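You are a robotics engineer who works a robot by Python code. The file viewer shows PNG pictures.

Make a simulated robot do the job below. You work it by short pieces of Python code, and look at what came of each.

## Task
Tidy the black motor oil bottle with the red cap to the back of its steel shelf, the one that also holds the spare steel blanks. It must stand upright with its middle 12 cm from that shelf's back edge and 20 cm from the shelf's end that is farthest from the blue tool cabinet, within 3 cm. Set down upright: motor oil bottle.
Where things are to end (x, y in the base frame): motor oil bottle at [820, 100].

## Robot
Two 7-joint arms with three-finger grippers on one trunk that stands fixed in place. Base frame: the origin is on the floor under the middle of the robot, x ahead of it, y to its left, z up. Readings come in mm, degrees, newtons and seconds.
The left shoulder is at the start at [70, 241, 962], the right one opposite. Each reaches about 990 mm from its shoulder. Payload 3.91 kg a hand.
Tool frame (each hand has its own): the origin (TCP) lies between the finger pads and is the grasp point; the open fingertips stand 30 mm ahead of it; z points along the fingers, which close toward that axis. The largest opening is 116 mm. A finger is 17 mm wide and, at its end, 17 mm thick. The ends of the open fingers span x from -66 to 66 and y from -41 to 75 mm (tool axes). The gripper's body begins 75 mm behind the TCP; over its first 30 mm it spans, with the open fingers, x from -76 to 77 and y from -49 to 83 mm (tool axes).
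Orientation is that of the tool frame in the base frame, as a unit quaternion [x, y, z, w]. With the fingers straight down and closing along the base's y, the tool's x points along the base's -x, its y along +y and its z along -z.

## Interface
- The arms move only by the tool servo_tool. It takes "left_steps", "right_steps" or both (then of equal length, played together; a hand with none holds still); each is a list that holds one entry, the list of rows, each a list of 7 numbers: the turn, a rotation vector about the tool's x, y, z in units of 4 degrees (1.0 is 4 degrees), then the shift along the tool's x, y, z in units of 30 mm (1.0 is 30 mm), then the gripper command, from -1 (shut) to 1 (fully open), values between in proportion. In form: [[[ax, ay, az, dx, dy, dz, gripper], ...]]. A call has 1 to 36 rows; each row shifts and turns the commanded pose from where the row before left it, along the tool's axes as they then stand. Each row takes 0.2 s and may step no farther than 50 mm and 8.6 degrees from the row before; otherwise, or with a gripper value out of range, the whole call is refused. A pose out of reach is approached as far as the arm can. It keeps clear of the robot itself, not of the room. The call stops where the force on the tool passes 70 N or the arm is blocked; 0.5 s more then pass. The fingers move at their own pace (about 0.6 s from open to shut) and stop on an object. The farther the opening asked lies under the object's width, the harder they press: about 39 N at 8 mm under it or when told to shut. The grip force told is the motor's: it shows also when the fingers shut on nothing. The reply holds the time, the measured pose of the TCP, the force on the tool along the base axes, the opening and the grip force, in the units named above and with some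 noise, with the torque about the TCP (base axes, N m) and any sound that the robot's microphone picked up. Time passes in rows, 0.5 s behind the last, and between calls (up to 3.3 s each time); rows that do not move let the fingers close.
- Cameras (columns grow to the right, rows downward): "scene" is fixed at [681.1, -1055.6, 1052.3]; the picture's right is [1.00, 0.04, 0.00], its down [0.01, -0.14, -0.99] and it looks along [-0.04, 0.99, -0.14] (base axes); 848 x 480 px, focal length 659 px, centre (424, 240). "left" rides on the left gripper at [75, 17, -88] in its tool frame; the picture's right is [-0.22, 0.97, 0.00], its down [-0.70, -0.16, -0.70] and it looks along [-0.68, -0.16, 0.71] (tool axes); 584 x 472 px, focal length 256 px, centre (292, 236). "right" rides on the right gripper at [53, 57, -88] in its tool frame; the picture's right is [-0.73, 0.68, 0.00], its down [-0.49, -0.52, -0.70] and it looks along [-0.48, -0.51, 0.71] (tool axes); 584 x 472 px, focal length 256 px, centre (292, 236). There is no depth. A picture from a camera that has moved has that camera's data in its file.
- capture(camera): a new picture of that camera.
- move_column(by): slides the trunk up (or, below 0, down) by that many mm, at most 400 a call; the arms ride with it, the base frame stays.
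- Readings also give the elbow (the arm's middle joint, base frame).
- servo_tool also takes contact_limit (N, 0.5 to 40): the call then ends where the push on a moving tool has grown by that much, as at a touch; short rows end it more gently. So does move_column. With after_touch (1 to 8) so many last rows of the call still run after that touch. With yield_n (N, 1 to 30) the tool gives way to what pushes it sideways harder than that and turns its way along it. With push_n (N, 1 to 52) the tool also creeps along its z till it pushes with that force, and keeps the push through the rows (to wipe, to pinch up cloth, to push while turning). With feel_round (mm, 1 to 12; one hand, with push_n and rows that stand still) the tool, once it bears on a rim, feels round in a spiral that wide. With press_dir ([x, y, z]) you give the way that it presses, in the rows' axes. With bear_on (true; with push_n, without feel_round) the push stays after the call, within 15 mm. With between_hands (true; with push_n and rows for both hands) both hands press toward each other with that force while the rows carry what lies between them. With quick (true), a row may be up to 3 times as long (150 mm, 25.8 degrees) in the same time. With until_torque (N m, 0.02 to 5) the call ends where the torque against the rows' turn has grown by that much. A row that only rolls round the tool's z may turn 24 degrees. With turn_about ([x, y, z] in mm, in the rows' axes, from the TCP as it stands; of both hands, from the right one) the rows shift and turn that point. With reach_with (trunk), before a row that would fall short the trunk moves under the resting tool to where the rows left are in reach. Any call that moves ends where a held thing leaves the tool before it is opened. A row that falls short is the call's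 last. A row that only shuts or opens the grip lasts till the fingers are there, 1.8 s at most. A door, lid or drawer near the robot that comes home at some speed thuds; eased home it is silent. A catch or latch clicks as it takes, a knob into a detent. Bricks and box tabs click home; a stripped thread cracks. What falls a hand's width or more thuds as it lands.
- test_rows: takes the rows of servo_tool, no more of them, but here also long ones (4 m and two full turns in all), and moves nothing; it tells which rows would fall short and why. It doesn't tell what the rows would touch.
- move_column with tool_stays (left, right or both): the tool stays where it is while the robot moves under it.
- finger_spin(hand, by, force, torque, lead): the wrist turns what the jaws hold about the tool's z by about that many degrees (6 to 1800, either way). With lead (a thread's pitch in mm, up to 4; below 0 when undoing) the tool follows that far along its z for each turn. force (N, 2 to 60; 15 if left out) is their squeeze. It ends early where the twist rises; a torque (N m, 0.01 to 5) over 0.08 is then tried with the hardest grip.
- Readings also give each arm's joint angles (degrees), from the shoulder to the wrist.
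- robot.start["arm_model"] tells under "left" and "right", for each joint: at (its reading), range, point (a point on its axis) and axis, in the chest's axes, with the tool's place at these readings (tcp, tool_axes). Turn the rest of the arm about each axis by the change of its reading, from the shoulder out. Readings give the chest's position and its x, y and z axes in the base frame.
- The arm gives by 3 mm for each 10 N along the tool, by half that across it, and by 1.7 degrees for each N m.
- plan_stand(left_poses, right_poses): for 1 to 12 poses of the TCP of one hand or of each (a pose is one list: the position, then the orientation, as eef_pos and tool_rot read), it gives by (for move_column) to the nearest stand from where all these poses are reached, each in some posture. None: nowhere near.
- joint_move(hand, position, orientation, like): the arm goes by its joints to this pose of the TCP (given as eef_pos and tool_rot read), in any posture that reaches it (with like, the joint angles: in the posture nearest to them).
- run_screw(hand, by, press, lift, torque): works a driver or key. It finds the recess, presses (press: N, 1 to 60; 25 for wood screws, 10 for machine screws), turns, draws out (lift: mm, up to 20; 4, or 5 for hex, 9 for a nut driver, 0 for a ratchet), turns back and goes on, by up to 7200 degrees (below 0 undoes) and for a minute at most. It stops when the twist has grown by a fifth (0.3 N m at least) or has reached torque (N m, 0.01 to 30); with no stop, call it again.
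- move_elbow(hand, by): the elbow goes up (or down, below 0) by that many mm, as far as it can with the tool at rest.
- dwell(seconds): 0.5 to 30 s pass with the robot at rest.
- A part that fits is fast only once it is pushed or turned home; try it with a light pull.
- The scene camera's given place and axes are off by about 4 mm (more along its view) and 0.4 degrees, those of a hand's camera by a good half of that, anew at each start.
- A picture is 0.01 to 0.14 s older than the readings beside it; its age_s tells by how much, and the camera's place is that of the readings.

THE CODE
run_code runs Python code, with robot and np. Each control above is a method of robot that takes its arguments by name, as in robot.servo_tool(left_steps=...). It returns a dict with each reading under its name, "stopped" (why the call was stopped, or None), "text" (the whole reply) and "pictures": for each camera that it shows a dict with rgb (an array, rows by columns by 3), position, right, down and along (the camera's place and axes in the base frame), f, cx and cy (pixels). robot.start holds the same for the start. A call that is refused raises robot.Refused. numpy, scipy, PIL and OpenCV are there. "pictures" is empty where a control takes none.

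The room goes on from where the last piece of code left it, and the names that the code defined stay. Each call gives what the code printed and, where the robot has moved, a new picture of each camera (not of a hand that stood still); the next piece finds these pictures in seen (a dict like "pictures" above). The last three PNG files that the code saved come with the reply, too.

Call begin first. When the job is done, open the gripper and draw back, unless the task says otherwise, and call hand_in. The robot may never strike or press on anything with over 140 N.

Request:
begin()

```text
The code runs in /workdir/runs/start0.
clock: 0.0
left_eef_pos: [432.2, 278.6, 1001.0]
left_tool_rot: [-0.004, 1.0, -0.002, 0.002]
left_ft_force: [0.2, -0.1, -1.0]
left_moment: [-0.01, 0.01, -0.01]
left_opening: 115.7
left_finger_force: 0.0
left_joint angles: [162.5, 59.5, 48.0, 118.1, 87.6, 120.2, -172.4]
left_elbow: [154.3, 549.8, 1154.9]
right_eef_pos: [397.6, -172.5, 1002.7]
right_tool_rot: [0.0, 1.0, 0.0, 0.0]
right_ft_force: [0.9, 0.2, 0.9]
right_moment: [-0.01, -0.02, 0.01]
right_opening: 116.1
right_finger_force: 0.1
right_joint angles: [153.7, 50.5, 63.1, 121.7, 97.2, 113.8, -154.7]
right_elbow: [198.7, -509.8, 1186.4]
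trunk travel left (down, up): [-499.0, 341.0]
chest position: [2.6, -0.2, 961.4]
chest axes: [[1.0, 0.0, -0.0027], [0.0, 1.0, -0.0003], [0.0027, 0.0003, 1.0]]
at 0 s; pictures: scene, right, left
```

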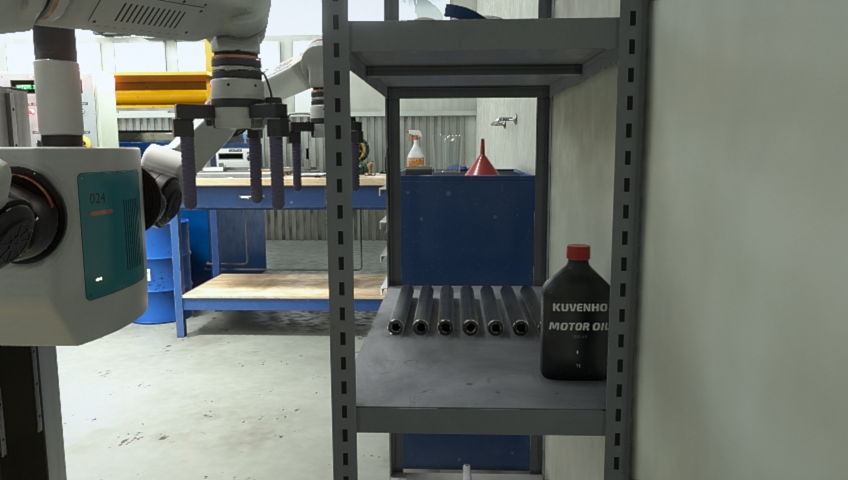

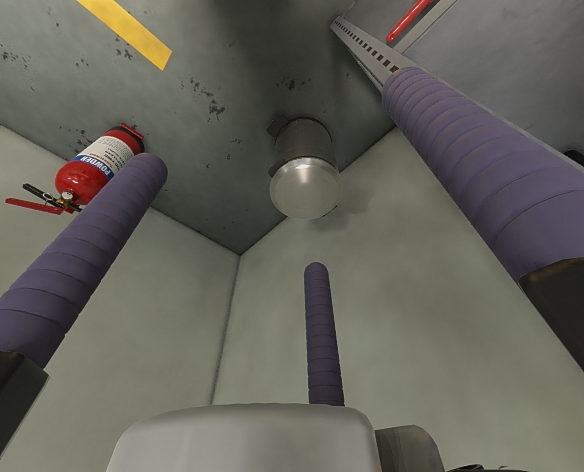

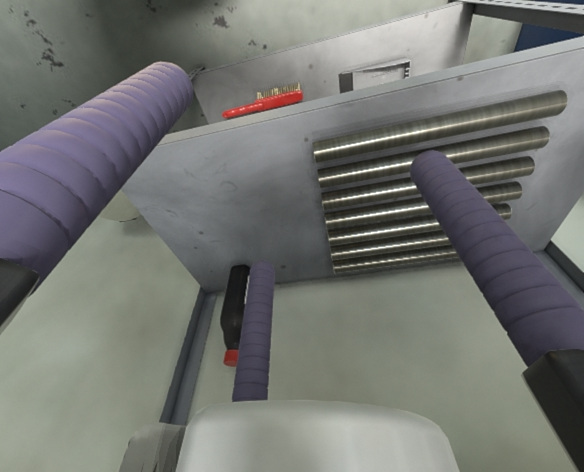

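```python
from PIL import Image
import json
print(robot.start.keys())
print(json.dumps(robot.start['arm_model'],default=lambda o:np.array(o).tolist()))
P=robot.start['pictures']
for k,v in P.items():
    print(k,{a:(np.round(b,4).tolist() if a!='rgb' else b.shape) for a,b in v.items()})
im=Image.fromarray(P['scene']['rgb'])
im.crop((320,200,680,480)).resize((1440,1120),Image.LANCZOS).save('a.png')
im.crop((100,0,680,260)).resize((1740,780),Image.LANCZOS).save('b.png')
Image.fromarray(P['left']['rgb']).resize((1168,944),Image.LANCZOS).save('c.png')
```

```text
dict_keys(['stopped', 'text', 'clock', 'left_eef_pos', 'left_tool_rot', 'left_ft_force', 'left_moment', 'left_opening', 'left_finger_force', 'left_joint angles', 'left_elbow', 'right_eef_pos', 'right_tool_rot', 'right_ft_force', 'right_moment', 'right_opening', 'right_finger_force', 'right_joint angles', 'right_elbow', 'trunk travel left (down, up)', 'chest position', 'chest axes', 'pictures', 'arm_model'])
{"left": {"at": [162.47, 59.47, 47.97, 118.08, 87.58, 120.19, -172.4], "range": [[-66.0, 170.0], [-23.0, 147.0], [-147.0, 147.0], [2.0, 144.0], [-164.0, 164.0], [-164.0, 164.0], [-172.0, 172.0]], "point": [[67.4, 164.7, 0.6], [67.4, 240.7, 0.6], [84.2, 336.3, 54.5], [150.5, 547.1, 193.6], [250.1, 473.9, 230.5], [425.3, 278.1, 266.0], [425.7, 278.0, 211.0]], "axis": [[0.0, -1.0, -0.0003], [-0.9544, -0.0001, 0.2986], [-0.1517, -0.8612, -0.4852], [0.5368, 0.3404, -0.772], [-0.6609, 0.7384, -0.1339], [0.1036, 0.8605, 0.4988], [-0.0077, 0.0025, 1.0]], "slides": [false, false, false, false, false, false, false], "tcp": [427.0, 277.6, 41.0], "tool_axes": [[-0.9999, -0.0083, -0.0077], [-0.0082, 1.0, -0.0026], [0.0077, -0.0025, -1.0]]}, "right": {"at": [153.67, 50.51, 63.09, 121.74, 97.22, 113.85, -154.69], "range": [[-66.0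, 170.0], [-23.0, 147.0], [-147.0, 147.0], [2.0, 144.0], [-164.0, 164.0], [-164.0, 164.0], [-172.0, 172.0]], "point": [[67.4, -165.4, 0.5], [67.4, -241.3, 0.5], [98.5, -327.0, 63.8], [194.3, -508.6, 225.2], [271.1, -409.4, 255.1], [392.0, -173.9, 269.8], [392.2, -173.9, 214.8]], "axis": [[0.0, -1.0, -0.0003], [0.8975, 0.0002, -0.4411], [0.2805, -0.7719, 0.5705], [-0.6463, 0.2875, 0.7069], [0.456, 0.8882, 0.0556], [-0.3679, 0.7833, -0.501], [0.0041, 0.0008, -1.0]], "slides": [false, false, false, false, false, false, false], "tcp": [392.9, -173.8, 44.8], "tool_axes": [[-1.0, 0.0003, -0.0041], [0.0003, 1.0, 0.0008], [0.0041, 0.0008, -1.0]]}}
scene {'position': [681.1, -1055.6, 1052.3], 'right': [0.9992, 0.0402, 0.0], 'down': [0.0057, -0.1415, -0.9899], 'along': [-0.0398, 0.9891, -0.1416], 'f': 659.4, 'cx': 424.0, 'cy': 240.0, 'age_s': 0.091, 'rgb': (480, 848, 3)}
right {'position': [346.0, -117.6, 1092.2], 'right': [0.733, 0.6803, 0.0009], 'down': [0.4855, -0.5239, 0.6998], 'along': [0.4766, -0.5125, -0.7143], 'f': 255.5, 'cx': 292.0, 'cy': 236.0, 'age_s': 0.097, 'rgb': (472, 584, 3)}
left {'position': [356.7, 294.9, 1088.7], 'right': [0.2168, 0.9762, -0.0035], 'down': [0.6959, -0.152, 0.7019], 'along': [0.6847, -0.1546, -0.7123], 'f': 255.5, 'cx': 292.0, 'cy': 236.0, 'age_s': 0.109, 'rgb': (472, 584, 3)}
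at 0 s; pictures: a.png, b.png, c.png
```

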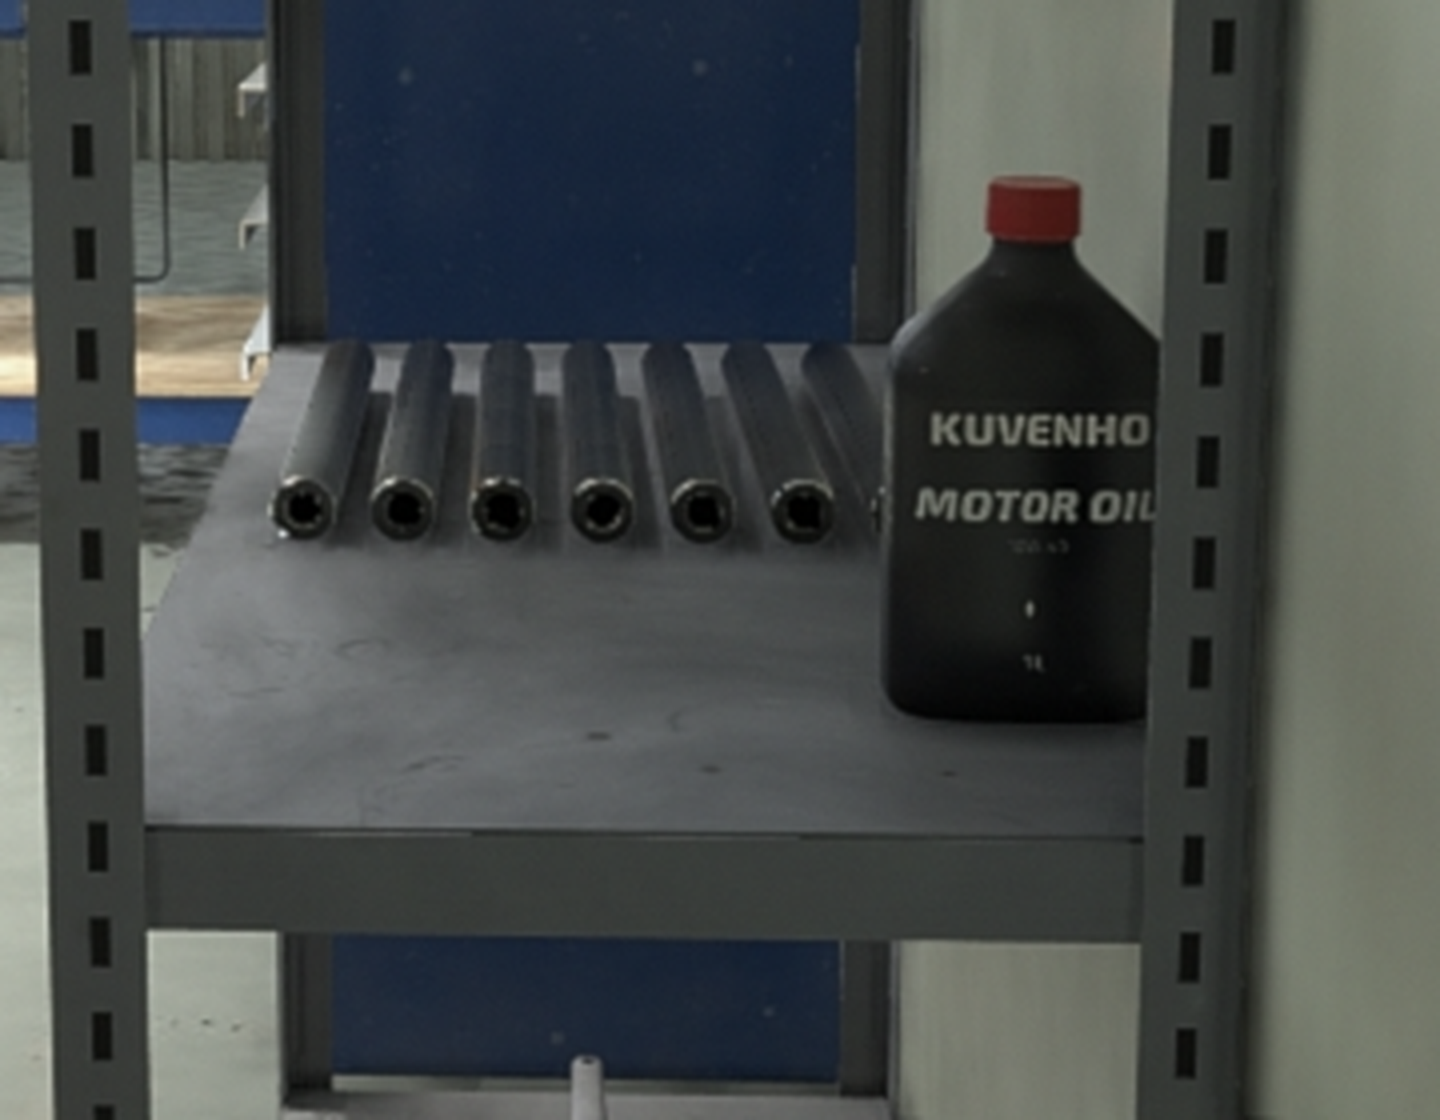

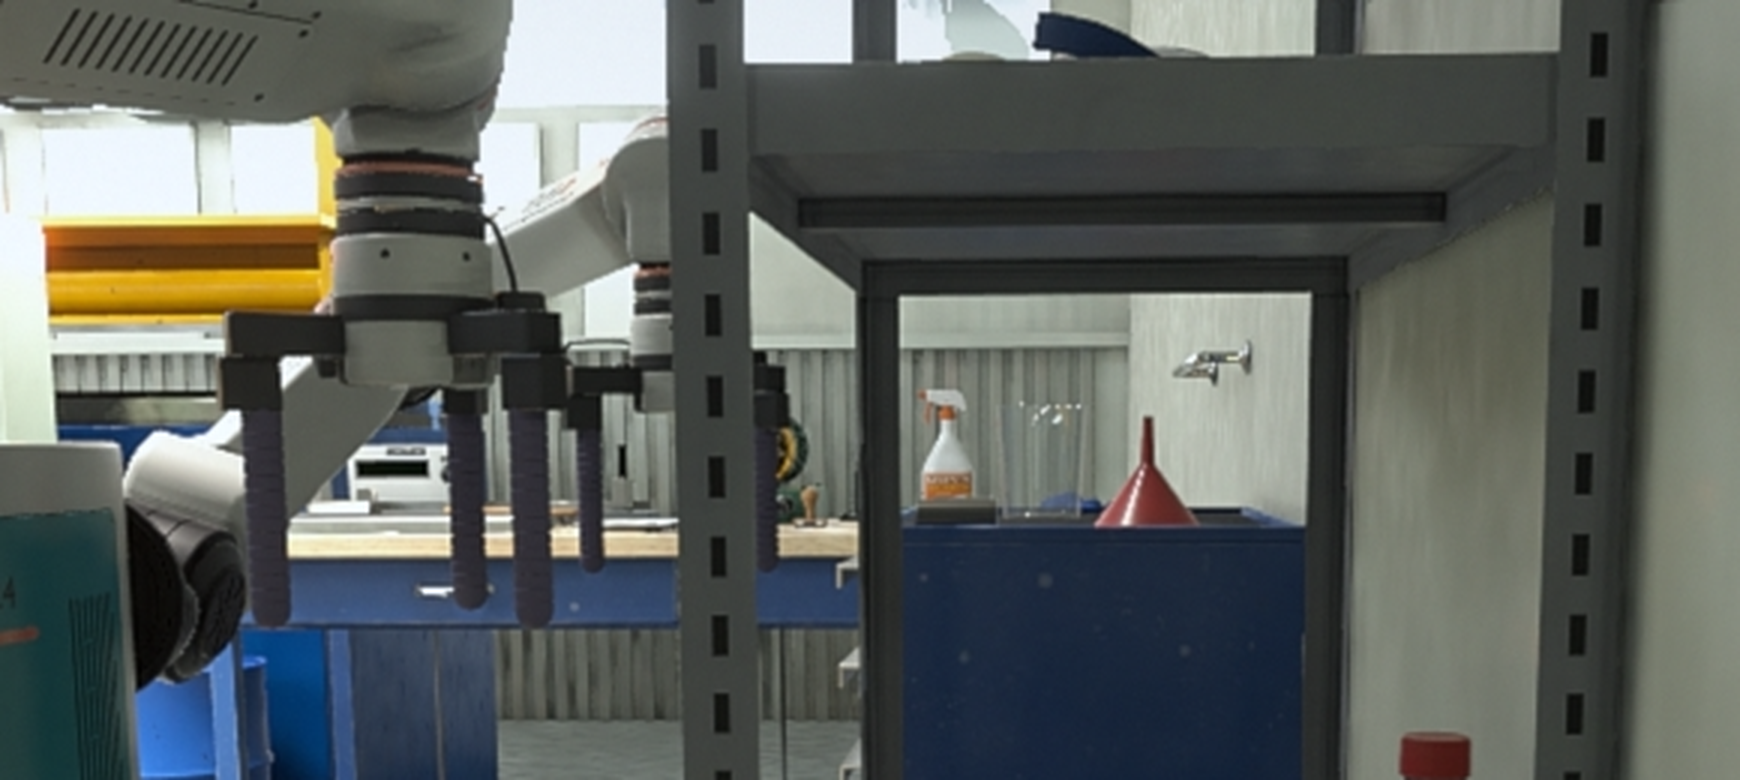

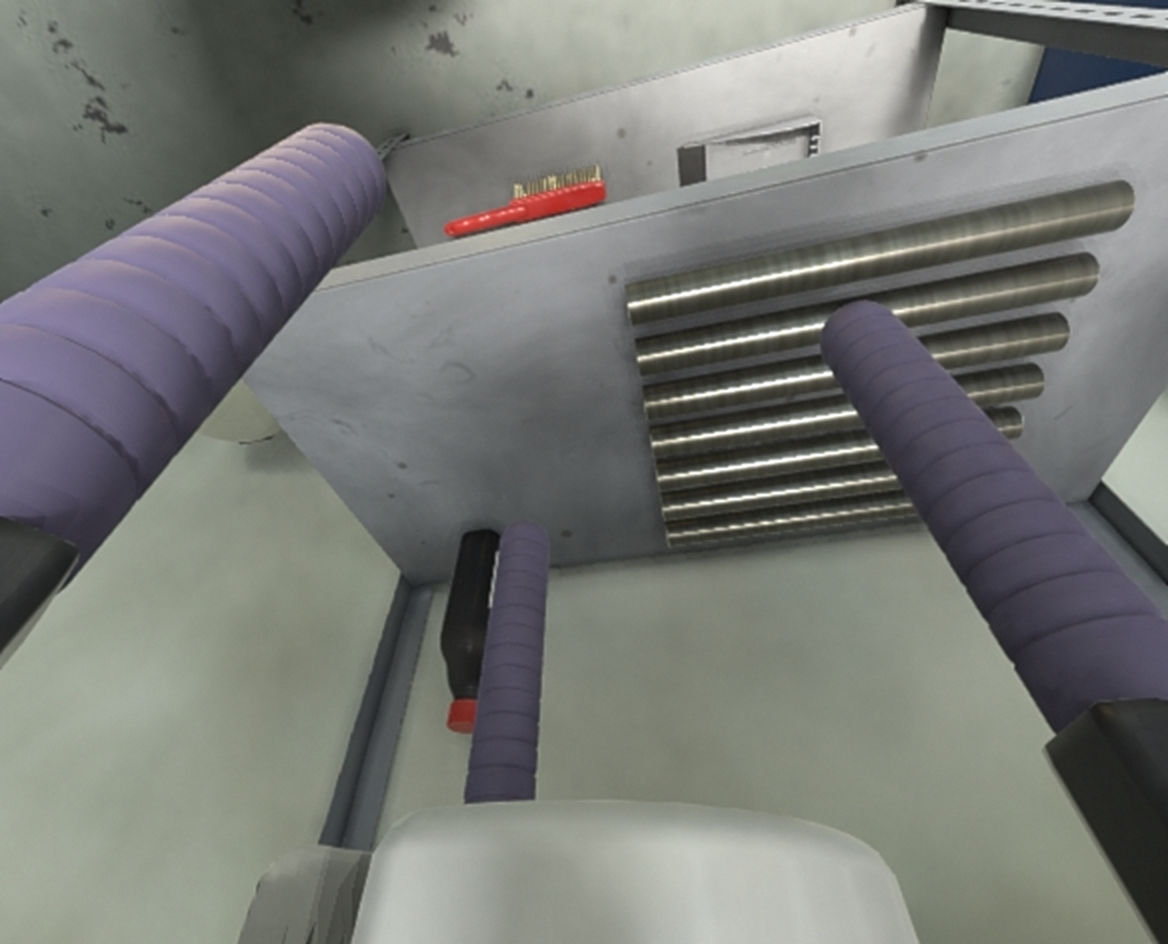

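```python
def ray(p,u,v):
    d=np.array(p['along'])+np.array(p['right'])*(u-p['cx'])/p['f']+np.array(p['down'])*(v-p['cy'])/p['f']
    return np.array(p['position'],float),d/np.linalg.norm(d)
def tri(*rs):
    A=np.zeros((3,3));b=np.zeros(3)
    for o,d in rs:
        M=np.eye(3)-np.outer(d,d);A+=M;b+=M@o
    x=np.linalg.solve(A,b)
    return x.round(1),[round(float(np.linalg.norm(np.cross(x-o,d))),1) for o,d in rs]
def onp(p,u,v,ax,val):
    o,d=ray(p,u,v);return (o+d*(val-o[ax])/d[ax]).round(1)
def proj(p,x):
    r=np.array(x,float)-np.array(p['position']);z=r@np.array(p['along'])
    return np.array([p['cx']+p['f']*(r@np.array(p['right']))/z,p['cy']+p['f']*(r@np.array(p['down']))/z]).round(1)
S=P['scene'];L=P['left']
print('cap',tri(ray(S,578.5,252),ray(L,231.5,358)))
print('tube1 end',tri(ray(S,395.5,327),ray(L,315,152)))
print('tube2 end',tri(ray(S,420.5,327),ray(L,319,178)))
print('tube6 end',tri(ray(S,520.5,327),ray(L,332,254)))
for z in (680,700,720):
  print(z,'scene near edge',onp(S,357,406,2,z),onp(S,605,409.5,2,z),'far',onp(S,388,286.5,2,z),'bottle',onp(S,578,380,2,z))
  print('  left: front edge',onp(L,165,144,2,z),onp(L,583,46,2,z),'end',onp(L,125,192,2,z),onp(L,200,286,2,z),'back',onp(L,280,284,2,z),onp(L,545,250,2,z))
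```

```text
cap (array([895.2,  39.1, 877.8]), [1.0, 1.0])
tube1 end (array([566.4, 287.7, 674.4]), [0.8, 0.8])
tube2 end (array([618.8, 287.1, 675. ]), [1.1, 1.1])
tube6 end (array([829.2, 287. , 678.9]), [1.1, 1.1])
680 scene near edge [ 547.8 -151.2  680. ] [ 902.9 -149.6  680. ] far [515.6 664.8 680. ] bottle [887.2 -30.6 680. ]
  left: front edge [495.2  46.7 680. ] [493.4 648.2 680. ] end [564.8 -82.1 680. ] [885.9 -86.9 680. ] back [923.9 133.6 680. ] [922.4 779.9 680. ]
700 scene near edge [ 555.  -199.7  700. ] [ 891.  -198.3  700. ] far [524.5 572.4 700. ] bottle [876.2 -85.7 700. ]
  left: front edge [488.4  58.8 700. ] [486.7 630.9 700. ] end [554.7 -63.7 700. ] [860.  -68.2 700. ] back [896.1 141.5 700. ] [894.7 756.1 700. ]
720 scene near edge [ 562.1 -248.3  720. ] [ 879.1 -247.   720. ] far [533.4 480.  720. ] bottle [ 865.1 -140.8  720. ]
  left: front edge [481.6  71.  720. ] [480.  613.6 720. ] end [544.5 -45.2 720. ] [834.1 -49.5 720. ] back [868.4 149.4 720. ] [867.  732.4 720. ]
at 0 s; pictures: none, as the robot has not moved
```

```python
from scipy.spatial.transform import Rotation as R
from scipy.optimize import least_squares
z=660
print('scene near edge',onp(S,357,406,2,z),onp(S,605,409.5,2,z),'far',onp(S,388,286.5,2,z),'bottle',onp(S,578,380,2,z))
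print('left: front edge',onp(L,165,144,2,z),onp(L,583,46,2,z),'end',onp(L,125,192,2,z),onp(L,200,286,2,z),'back',onp(L,280,284,2,z),onp(L,545,250,2,z))
print('upper rim',onp(S,350,51,1,-103),onp(S,350,21,1,-103),'post',onp(S,330,300,1,-105),onp(S,354,300,1,-105),onp(S,609,300,1,-105),onp(S,634,300,1,-105))
AM=robot.start['arm_model']
st=robot.start
def fk(q,hand='left',st_=None):
    s=st_ or st
    m=AM[hand];Rm=np.eye(3);t=np.zeros(3);pts=[]
    for i in range(7):
        p=np.array(m['point'][i]);a=np.array(m['axis'][i]);a=a/np.linalg.norm(a)
        pts.append(Rm@p+t)
        Ri=R.from_rotvec(a*np.radians(q[i]-m['at'][i])).as_matrix()
        t=Rm@(p-Ri@p)+t;Rm=Rm@Ri
    tcp=Rm@np.array(m['tcp'])+t;T=Rm@np.array(m['tool_axes']).T
    C=np.array(s['chest axes']).T;c=np.array(s['chest position'])
    return C@tcp+c,C@T,np.array([C@p+c for p in pts])
print(fk(st['left_joint angles']))
def ori(pitch,yaw=0,up=True):
    p=np.radians(pitch);zt=np.array([np.cos(p),0,-np.sin(p)]);xt=np.array([np.sin(p),0,np.cos(p)])*(1 if up else -1)
    return R.from_euler('z',yaw,degrees=True).as_matrix()@np.array([xt,np.cross(zt,xt),zt]).T
def ik(pos,Rt,q0,hand='left',w=0.02):
    rg=np.array(AM[hand]['range'])
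    q0=np.clip(q0,rg[:,0]+1,rg[:,1]-1)
    def f(q):
        p,T,_=fk(q,hand);return np.r_[p-pos,R.from_matrix(Rt.T@T).as_rotvec()*300,w*(q-q0)]
    r=least_squares(f,q0,bounds=(rg[:,0],rg[:,1]));return r.x,np.linalg.norm(r.fun[:6])
rng=np.random.default_rng(0);rg=np.array(AM['left']['range'])
for up in (True,False):
  print('up',up)
  for k in range(14):
    q,e=ik(np.array([885,45,755.]),ori(15,0,up),rng.uniform(rg[:,0],rg[:,1]) if k else np.array(st['left_joint angles']))
    if e<1: print(q.round(0),fk(q)[2][3].round(0),fk(q)[2][5].round(0))
```

```text
scene near edge [ 540.7 -102.6  660. ] [ 914.8 -101.   660. ] far [506.8 757.3 660. ] bottle [898.3  24.4 660. ]
left: front edge [501.9  34.5 660. ] [500.1 665.4 660. ] end [ 575.  -100.6  660. ] [ 911.8 -105.5  660. ] back [951.6 125.7 660. ] [950.1 803.6 660. ]
upper rim [ 538.4 -103.  1184.4] [ 539.1 -103.  1225.1] post [ 503.1 -105.   825.4] [ 538.9 -105.   825.7] [ 913.1 -105.   829.3] [ 949.2 -105.   829.6]
(array([ 429.49299025,  277.30697913, 1001.40952764]), array([[-0.9999211 , -0.00788017,  0.00544698],
       [-0.00798008,  0.99999991, -0.0034067 ],
       [-0.00544081, -0.00348646, -1.00001582]]), array([[  70.00162   ,  164.50018   ,  961.76861   ],
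       [  70.00163194,  240.50018   ,  961.74580997],
       [  86.90392085,  336.14588362, 1015.53287982],
       [ 153.46443255,  547.0616449 , 1154.33338828],
       [ 253.10584782,  473.85064662, 1191.10048105],
       [ 428.29989836,  278.01097631, 1226.41307106],
       [ 428.57599471,  277.86111541, 1171.41221981]]))
up True
[  72.   20.   96.   74. -164.  -63.  -78.] [412. 338. 855.] [668.  45. 813.]
[  72.   20.   96.   74. -164.  -63.  -78.] [412. 338. 855.] [668.  45. 813.]
[ 83.  20.  80.  74. -12.  62.  80.] [425. 337. 910.] [668.  45. 813.]
[ 109.    3.   33.   74. -143.  -54.  -32.] [ 430.  240. 1055.] [668.  45. 813.]
[ 43.   2. 147.  74. -35.  55.  29.] [343. 238. 710.] [668.  45. 813.]
[ 79.  20.  86.  74. -14.  63.  75.] [421. 339. 889.] [668.  45. 813.]
up False
[ 94.  16.  61.  74.  -4.  60. -86.] [434. 315. 972.] [668.  45. 813.]
[  61.   18.  113.   74.  -24.   62. -124.] [394. 324. 800.] [668.  45. 813.]
[116. -23.  -1.  74.  21.  40. -20.] [ 390.   96. 1084.] [668.  45. 813.]
[111.  -2.  26.  74.  11.  51. -52.] [ 424.  212. 1070.] [668.  45. 813.]
[  63.   18.  110.   74.  -23.   62. -122.] [397. 327. 808.] [668.  45. 813.]
[116. -23.  -1.  74.  21.  40. -20.] [ 390.   96. 1084.] [668.  45. 813.]
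[  81.   20.   83.   74.  -13.   62. -103.] [423. 338. 900.] [668.  45. 813.]
[  72.   20.   96.   74. -164.  -63.  102.] [412. 338. 855.] [668.  45. 813.]
[ 112.   -4.   23.   74. -141.  -50.  157.] [ 422.  200. 1075.] [668.  45. 813.]
[ 84.  20.  77.  74. -11.  62. -98.] [427. 335. 919.] [668.  45. 813.]
at 0 s; pictures: none, as the robot has not moved
```

```python
cur=dict(robot.start)
def pose(s=None,hand='left'):
    s=s or cur
    return np.array(s[hand+'_eef_pos'],float),R.from_quat(s[hand+'_tool_rot']).as_matrix()
def rows_to(p0,R0,p1,R1,g,mm=20,deg=4,n=None):
    rv=R.from_matrix(R0.T@R1).as_rotvec();d=np.array(p1,float)-p0
    n=n or max(1,int(np.ceil(max(np.linalg.norm(d)/mm,np.degrees(np.linalg.norm(rv))/deg))))
    out=[];Rc=R0.copy()
    for i in range(n):
        out.append([*(np.degrees(rv)/n/4),*(Rc.T@d/n/30),g]);Rc=Rc@R.from_rotvec(rv/n).as_matrix()
    return [[float(x) for x in r] for r in out]
def show(r):
    for k in ['stopped','left_eef_pos','left_tool_rot','left_ft_force','left_moment','left_opening','left_finger_force','left_joint angles','left_elbow','chest position','right_eef_pos']:
        print(k,r.get(k))
def go(p1,R1,g,mm=20,deg=4,hold=0,test=False,**kw):
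    global cur
    p0,R0=pose();rows=rows_to(p0,R0,p1,R1,g,mm,deg)+[[0,0,0,0,0,0,g]]*hold
    if test: return robot.test_rows(left_steps=[rows])['text']
    r=robot.servo_tool(left_steps=[rows],**kw);cur=r;return r
print(go([480,200,920],ori(60,0,False),1,test=True))
r=go([480,200,920],ori(60,0,False),1);print(r['text'])
```

```text
every row is in reach
clock: 2.8
left_eef_pos: [480.3, 200.1, 920.5]
left_tool_rot: [0.001, 0.966, 0.001, 0.258]
left_ft_force: [0.3, -0.3, -0.3]
left_moment: [0.0, 0.01, -0.03]
left_opening: 115.7
left_finger_force: 0.1
left_joint angles: [146.0, 61.4, 60.6, 137.6, 66.3, 92.0, -134.8]
left_elbow: [195.5, 553.2, 1120.2]
right_eef_pos: [397.5, -172.3, 1003.0]
right_tool_rot: [0.0, 1.0, 0.0, 0.0]
right_ft_force: [-0.7, -0.2, 0.3]
right_moment: [0.0, 0.0, 0.0]
right_opening: 116.1
right_finger_force: 0.0
right_joint angles: [153.8, 50.4, 63.1, 121.5, 97.3, 114.1, -154.9]
right_elbow: [196.7, -505.8, 1187.8]
left joints allow a turn about the tool's z of: [40.0, -350.0]
trunk travel left (down, up): [-499.0, 341.0]
chest position: [2.0, 0.3, 961.0]
chest axes: [[1.0, 0.0, -0.0026], [0.0, 1.0, -0.0002], [0.0026, 0.0002, 1.0]]
at 3 s; pictures: scene, left
```

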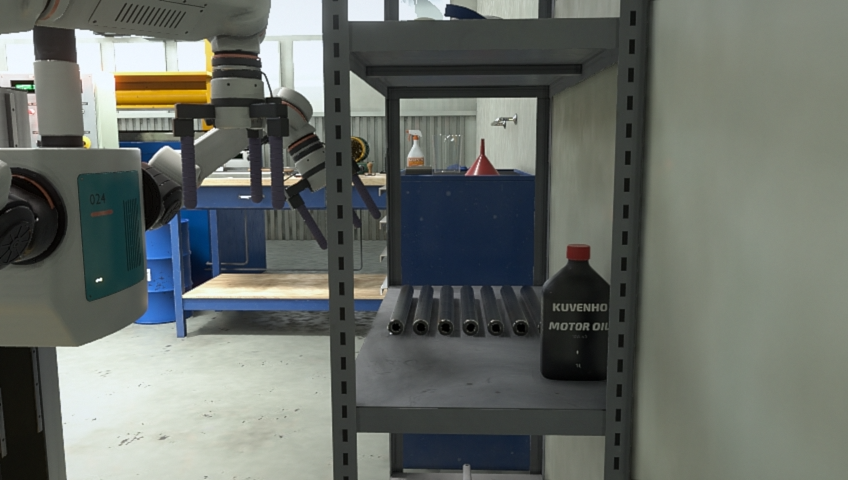

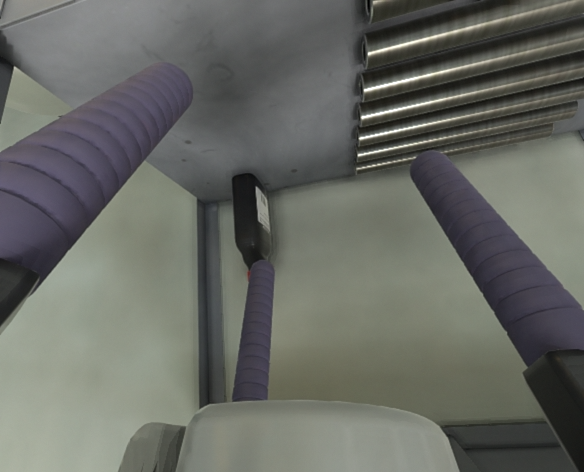

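```python
L1=seen['left']
print(go([660,45,820],ori(35,0,False),1,test=True))
r=go([660,45,820],ori(35,0,False),1);show(r)
L2=robot.capture(camera='left')['pictures']['left']
Image.fromarray(L2['rgb']).rotate(180).resize((1168,944),Image.LANCZOS).save('a.png')
```

```text
every row is in reach
stopped None
left_eef_pos [660.1, 45.2, 818.5]
left_tool_rot [-0.002, 0.887, 0.003, 0.461]
left_ft_force [0.2, -0.6, 0.0]
left_moment [-0.03, 0.03, -0.01]
left_opening 115.7
left_finger_force 0.0
left_joint angles [121.0, 26.4, 56.6, 117.9, 24.4, 78.5, -94.2]
left_elbow [375.9, 382.3, 1121.3]
chest position [3.5, -1.5, 959.5]
right_eef_pos [398.6, -173.9, 1004.5]
at 6 s; pictures: scene, left, a.png
```

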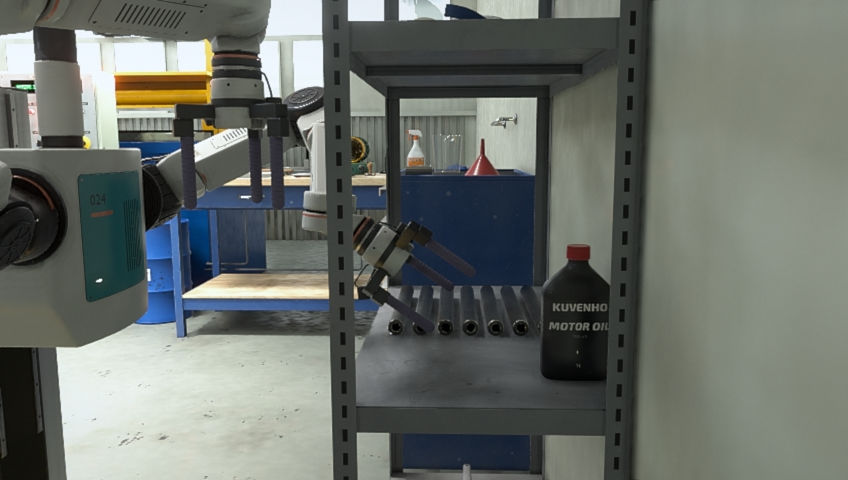

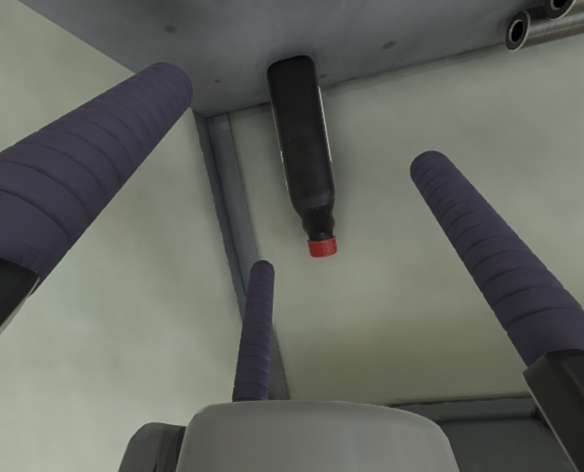

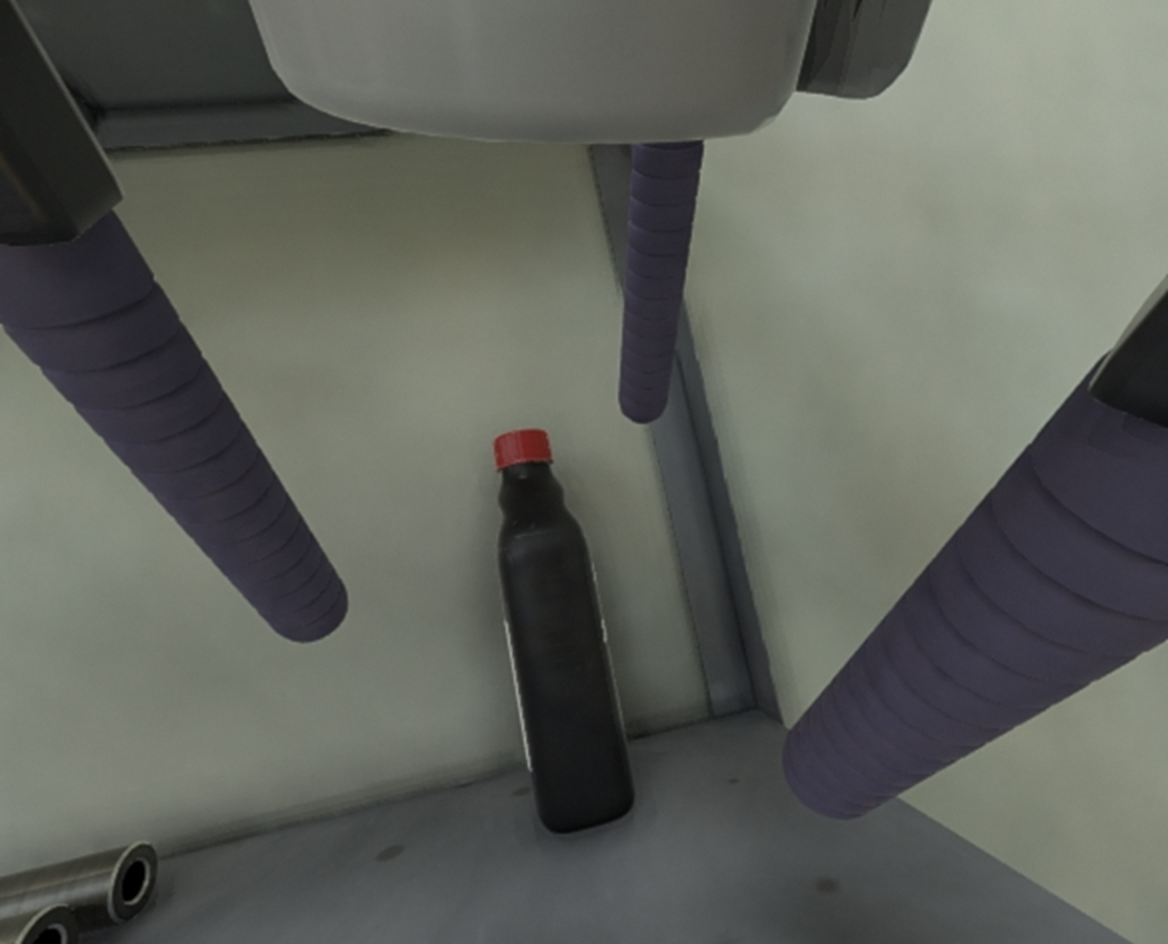

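```python
import cv2
def rect(p,ax,val,ar,br,sc=3,flip=False,grid=20,gam=0.6):
    oa=[i for i in range(3) if i!=ax]
    a=np.arange(ar[0],ar[1],1/sc);b=np.arange(br[1],br[0],-1/sc)
    if flip:a=a[::-1]
    A,B=np.meshgrid(a,b);X=np.zeros(A.shape+(3,));X[...,ax]=val;X[...,oa[0]]=A;X[...,oa[1]]=B
    r=X-np.array(p['position']);z=r@np.array(p['along'])
    u=p['cx']+p['f']*(r@np.array(p['right']))/z-0.5;v=p['cy']+p['f']*(r@np.array(p['down']))/z-0.5
    im=cv2.remap(np.ascontiguousarray(p['rgb']),u.astype('f4'),v.astype('f4'),cv2.INTER_CUBIC)
    im=(255*(im/255.)**gam).astype('u1');ov=im.copy()
    for g in range(int(np.ceil(ar[0]/grid))*grid,ar[1],grid):
        i=int(np.argmin(abs(a-g)));cv2.line(ov,(i,0),(i,im.shape[0]),(255,255,0),1);cv2.putText(im,str(g),(i+2,12),0,0.4,(255,0,0),1)
    for g in range(int(np.ceil(br[0]/grid))*grid,br[1],grid):
        i=int(np.argmin(abs(b-g)));cv2.line(ov,(0,i),(im.shape[1],i),(255,255,0),1);cv2.putText(im,str(g),(2,i-2),0,0.4,(255,0,0),1)
    return cv2.addWeighted(im,0.75,ov,0.25,0)
S=seen['scene']
print(L2['position'])
print('cap',tri(ray(S,578.5,252),ray(L2,322.7,247.5),ray(L,231.5,358)))
a=rect(L2,0,855,(-60,140),(630,910),flip=True);b=rect(S,1,39,(800,1000),(630,910))
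Image.fromarray(np.hstack([a,b])).save('a.png')
Image.fromarray(np.hstack([rect(L2,2,660,(740,980),(-130,200)),rect(L1,2,660,(740,980),(-130,200))])).save('b.png')
```

```text
[545.6  61.6 808.2]
cap (array([893.5,  43.8, 879.9]), [4.2, 5.3, 3.3])
at 6 s; pictures: a.png, b.png
```

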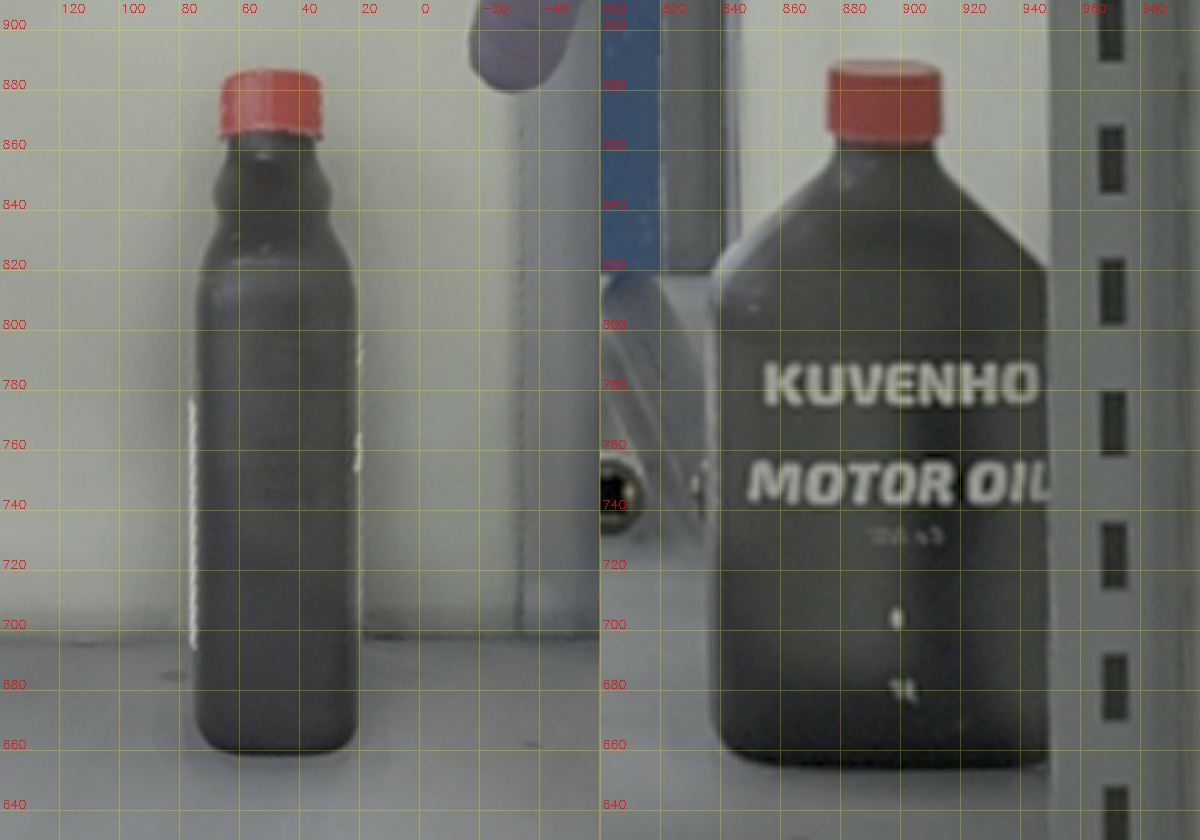

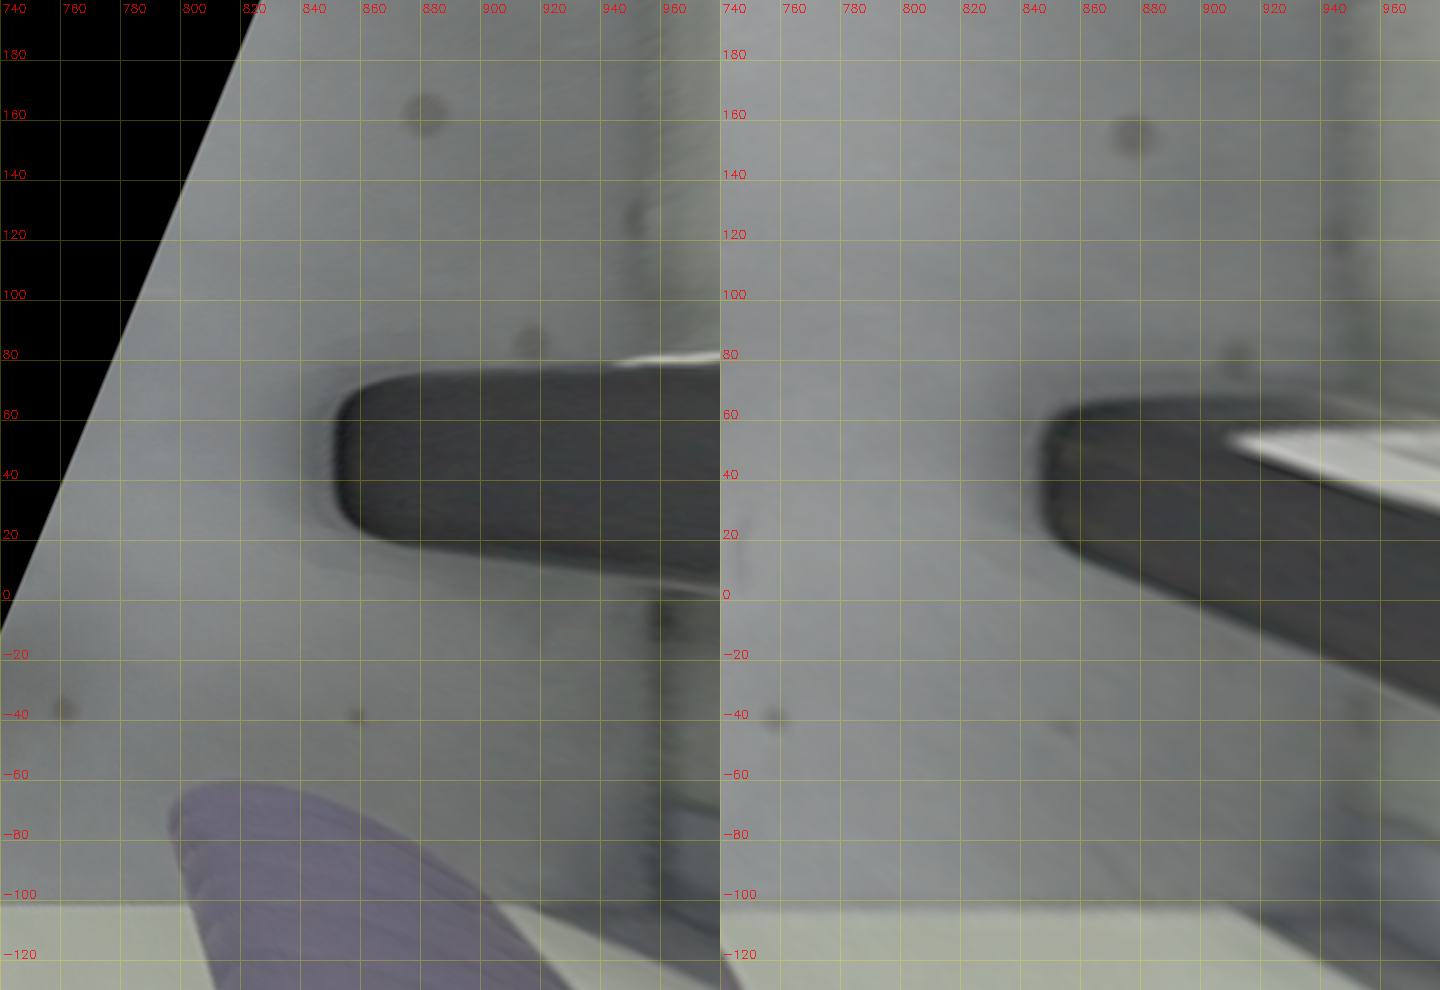

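```python
RG=ori(20,0,False)
print(go([884,31,756],RG,1,test=True))
r=go([770,31,762],RG,1,mm=12,deg=2,hold=2);show(r)
L3=robot.capture(camera='left')['pictures']['left'];S3=robot.capture(camera='scene')['pictures']['scene']
print(L3['position'])
a=rect(L3,0,850,(-60,140),(630,910),flip=True);b=rect(S3,1,20,(600,980),(630,910))
Image.fromarray(np.hstack([a,b])).save('a.png')
Image.fromarray(np.hstack([rect(q,2,665,(780,980),(-130,200)) for q in (L3,L2,L1)])).save('b.png')
```

```text
every row is in reach
stopped None
left_eef_pos [769.0, 30.4, 763.5]
left_tool_rot [-0.001, 0.82, -0.003, 0.573]
left_ft_force [-0.1, -0.6, 0.6]
left_moment [0.02, -0.03, -0.01]
left_opening 115.7
left_finger_force 0.1
left_joint angles [107.9, 18.2, 51.8, 99.4, 0.4, 74.9, -81.9]
left_elbow [415.3, 332.0, 1052.9]
chest position [3.7, -1.6, 959.8]
right_eef_pos [398.6, -174.0, 1004.5]
[662.1  46.7 722.3]
at 9 s; pictures: scene, left, a.png, b.png
```

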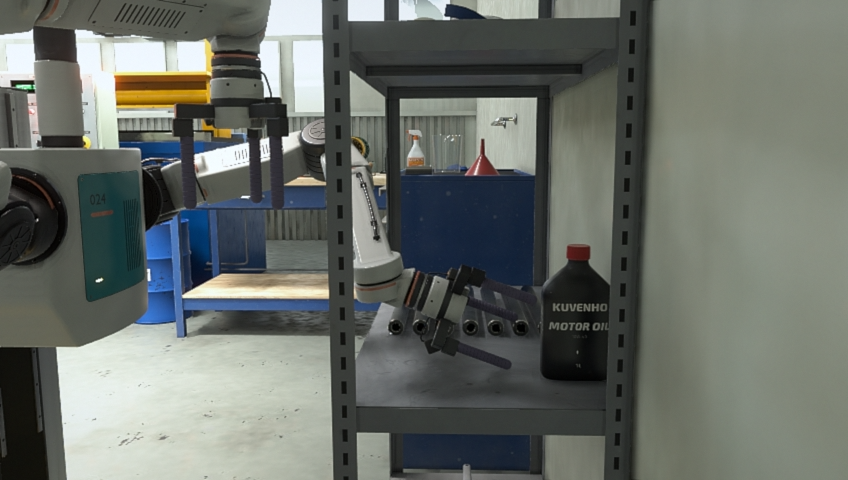

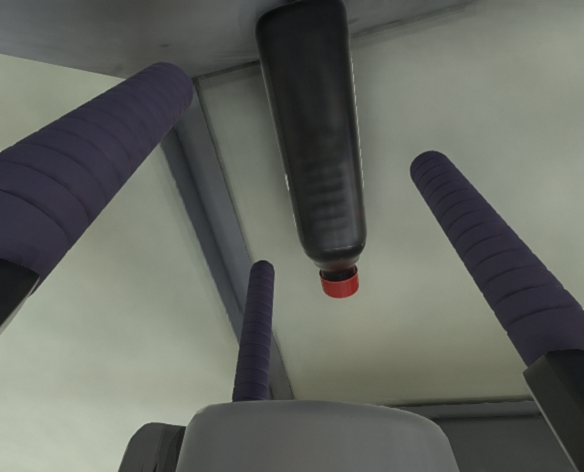

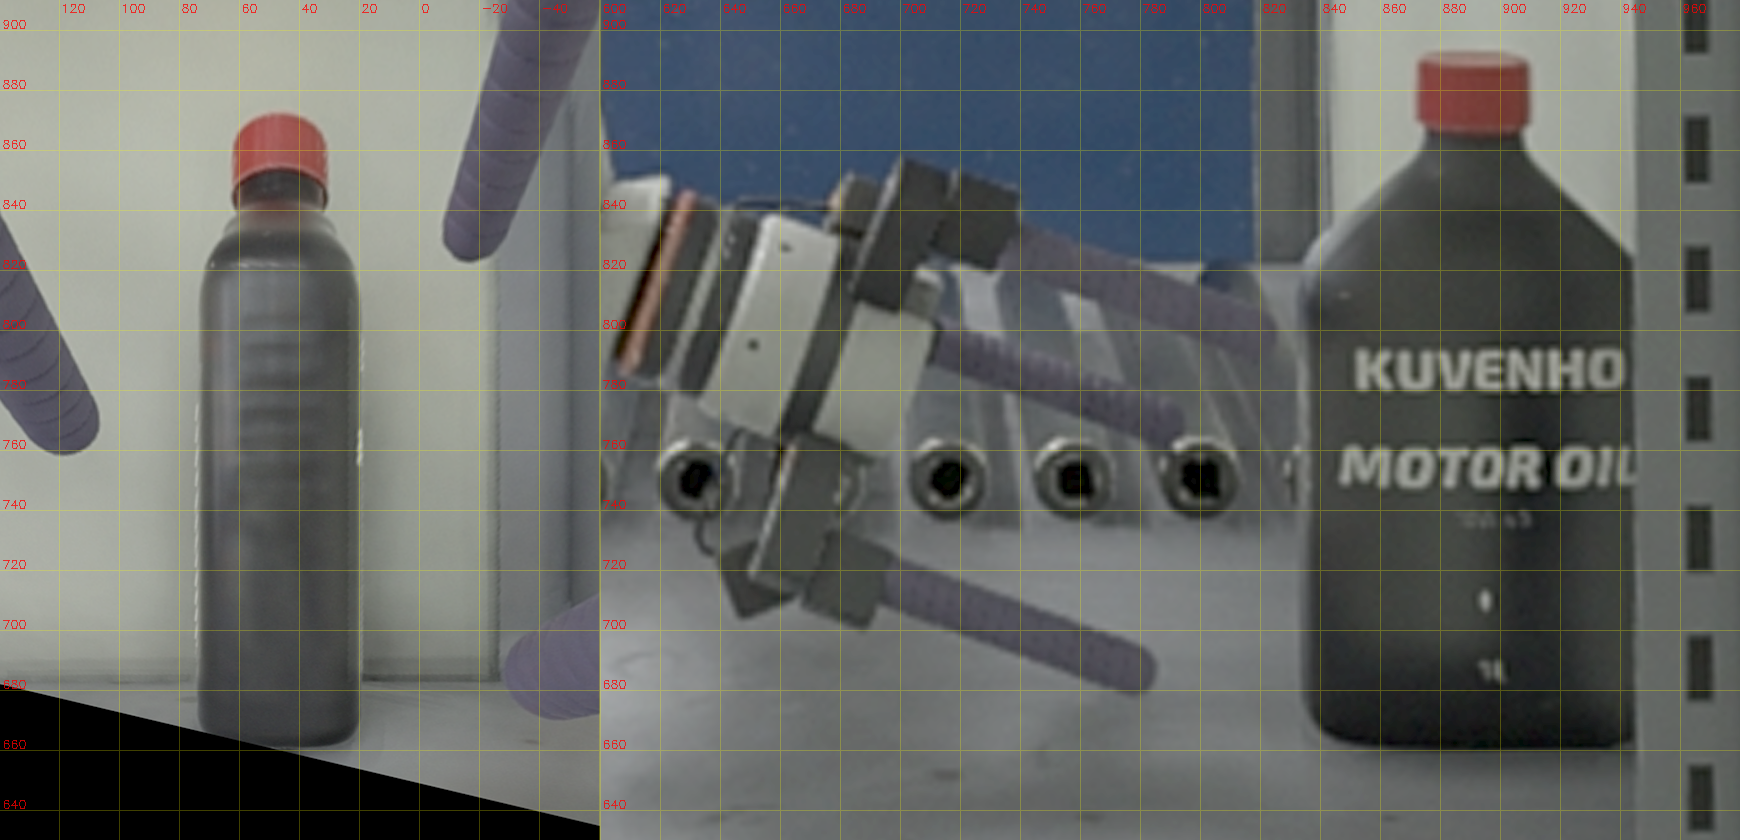

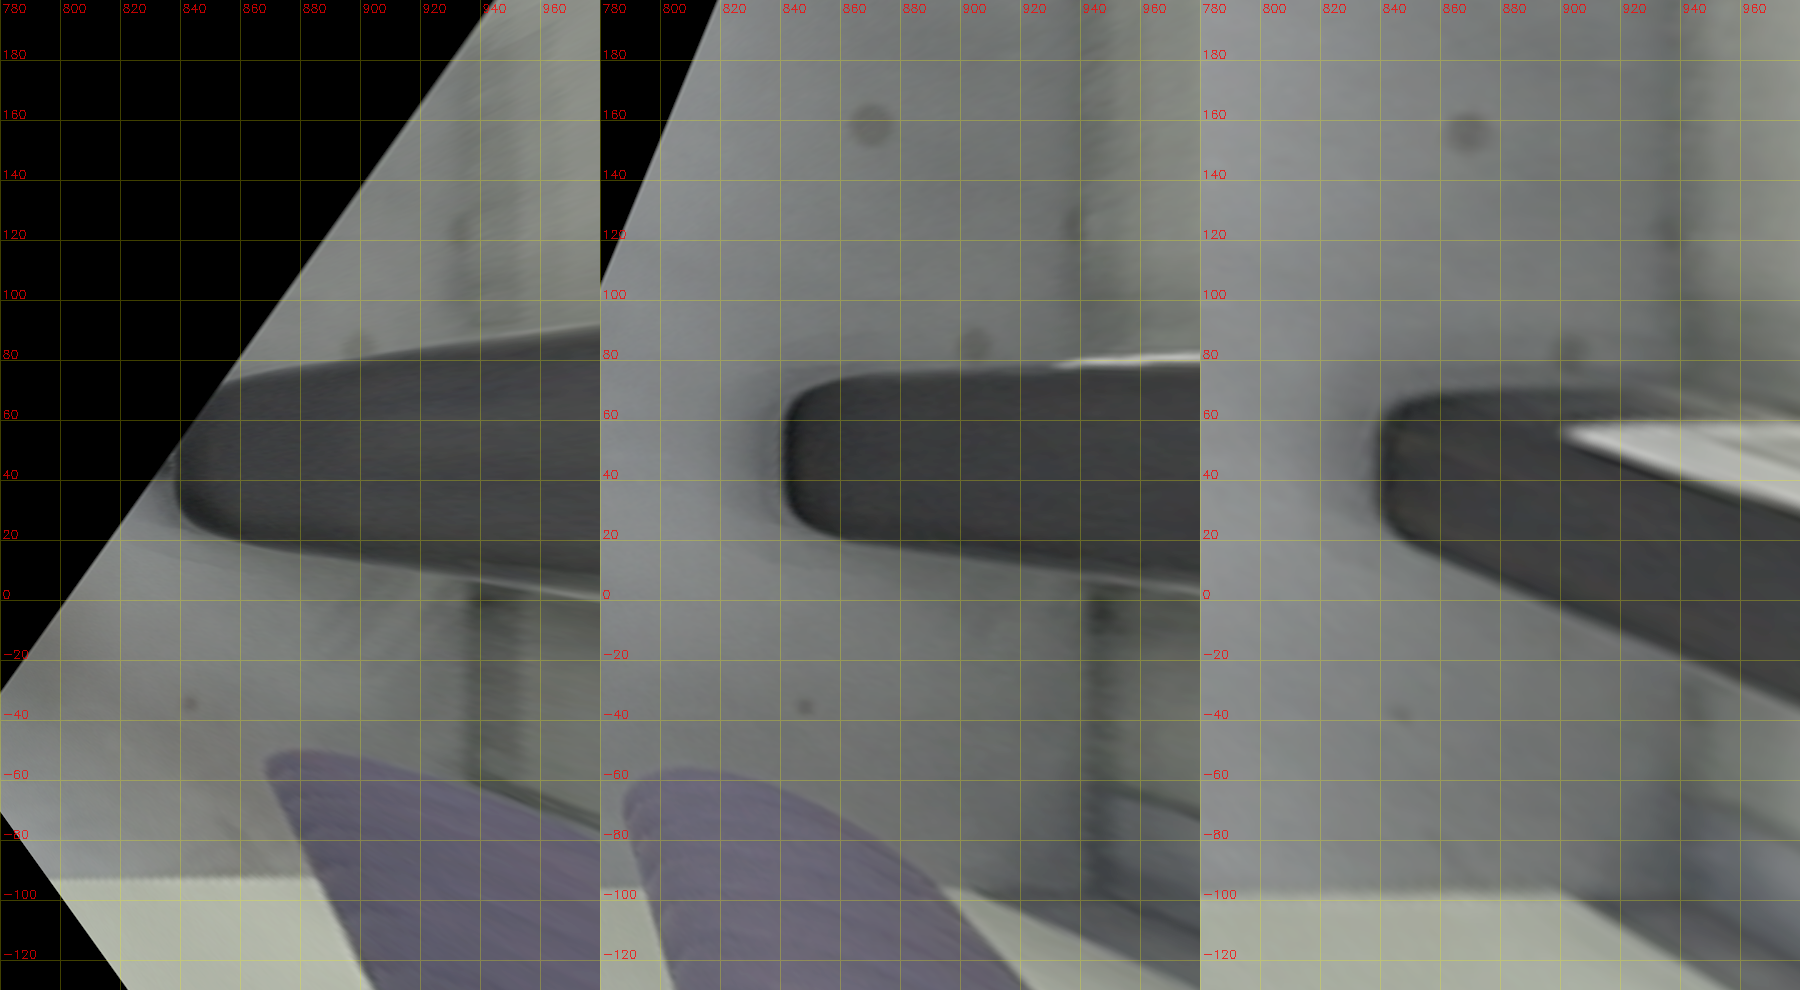

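```python
r=go([790,31,755],RG,1,mm=8,deg=2,contact_limit=4);show(r)
if r['stopped'] is None:
    r=go([883,32,755],RG,1,mm=6,deg=2,contact_limit=3,hold=2);show(r)
L4=robot.capture(camera='left')['pictures']['left'];S4=robot.capture(camera='scene')['pictures']['scene']
a=rect(L4,0,870,(-60,140),(630,910),flip=True);b=rect(S4,1,20,(700,980),(630,910))
Image.fromarray(np.hstack([a,b])).save('a.png')
```

```text
stopped None
left_eef_pos [790.8, 32.2, 753.7]
left_tool_rot [0.001, 0.817, 0.001, 0.576]
left_ft_force [-0.1, 0.0, -0.1]
left_moment [0.02, 0.0, -0.02]
left_opening 115.7
left_finger_force 0.0
left_joint angles [105.5, 17.3, 52.2, 94.8, 0.1, 72.3, -82.3]
left_elbow [422.9, 328.1, 1040.5]
chest position [4.2, -1.3, 962.9]
right_eef_pos [398.6, -174.0, 1004.5]
stopped None
left_eef_pos [881.6, 29.4, 757.0]
left_tool_rot [0.001, 0.821, 0.002, 0.571]
left_ft_force [-0.2, -0.2, 0.4]
left_moment [0.02, 0.01, -0.01]
left_opening 115.7
left_finger_force 0.1
left_joint angles [100.2, 12.3, 55.1, 74.1, 8.8, 57.4, -85.8]
left_elbow [436.2, 293.6, 1007.0]
chest position [4.0, -0.8, 960.2]
right_eef_pos [398.5, -174.0, 1004.5]
at 15 s; pictures: scene, left, a.png
```

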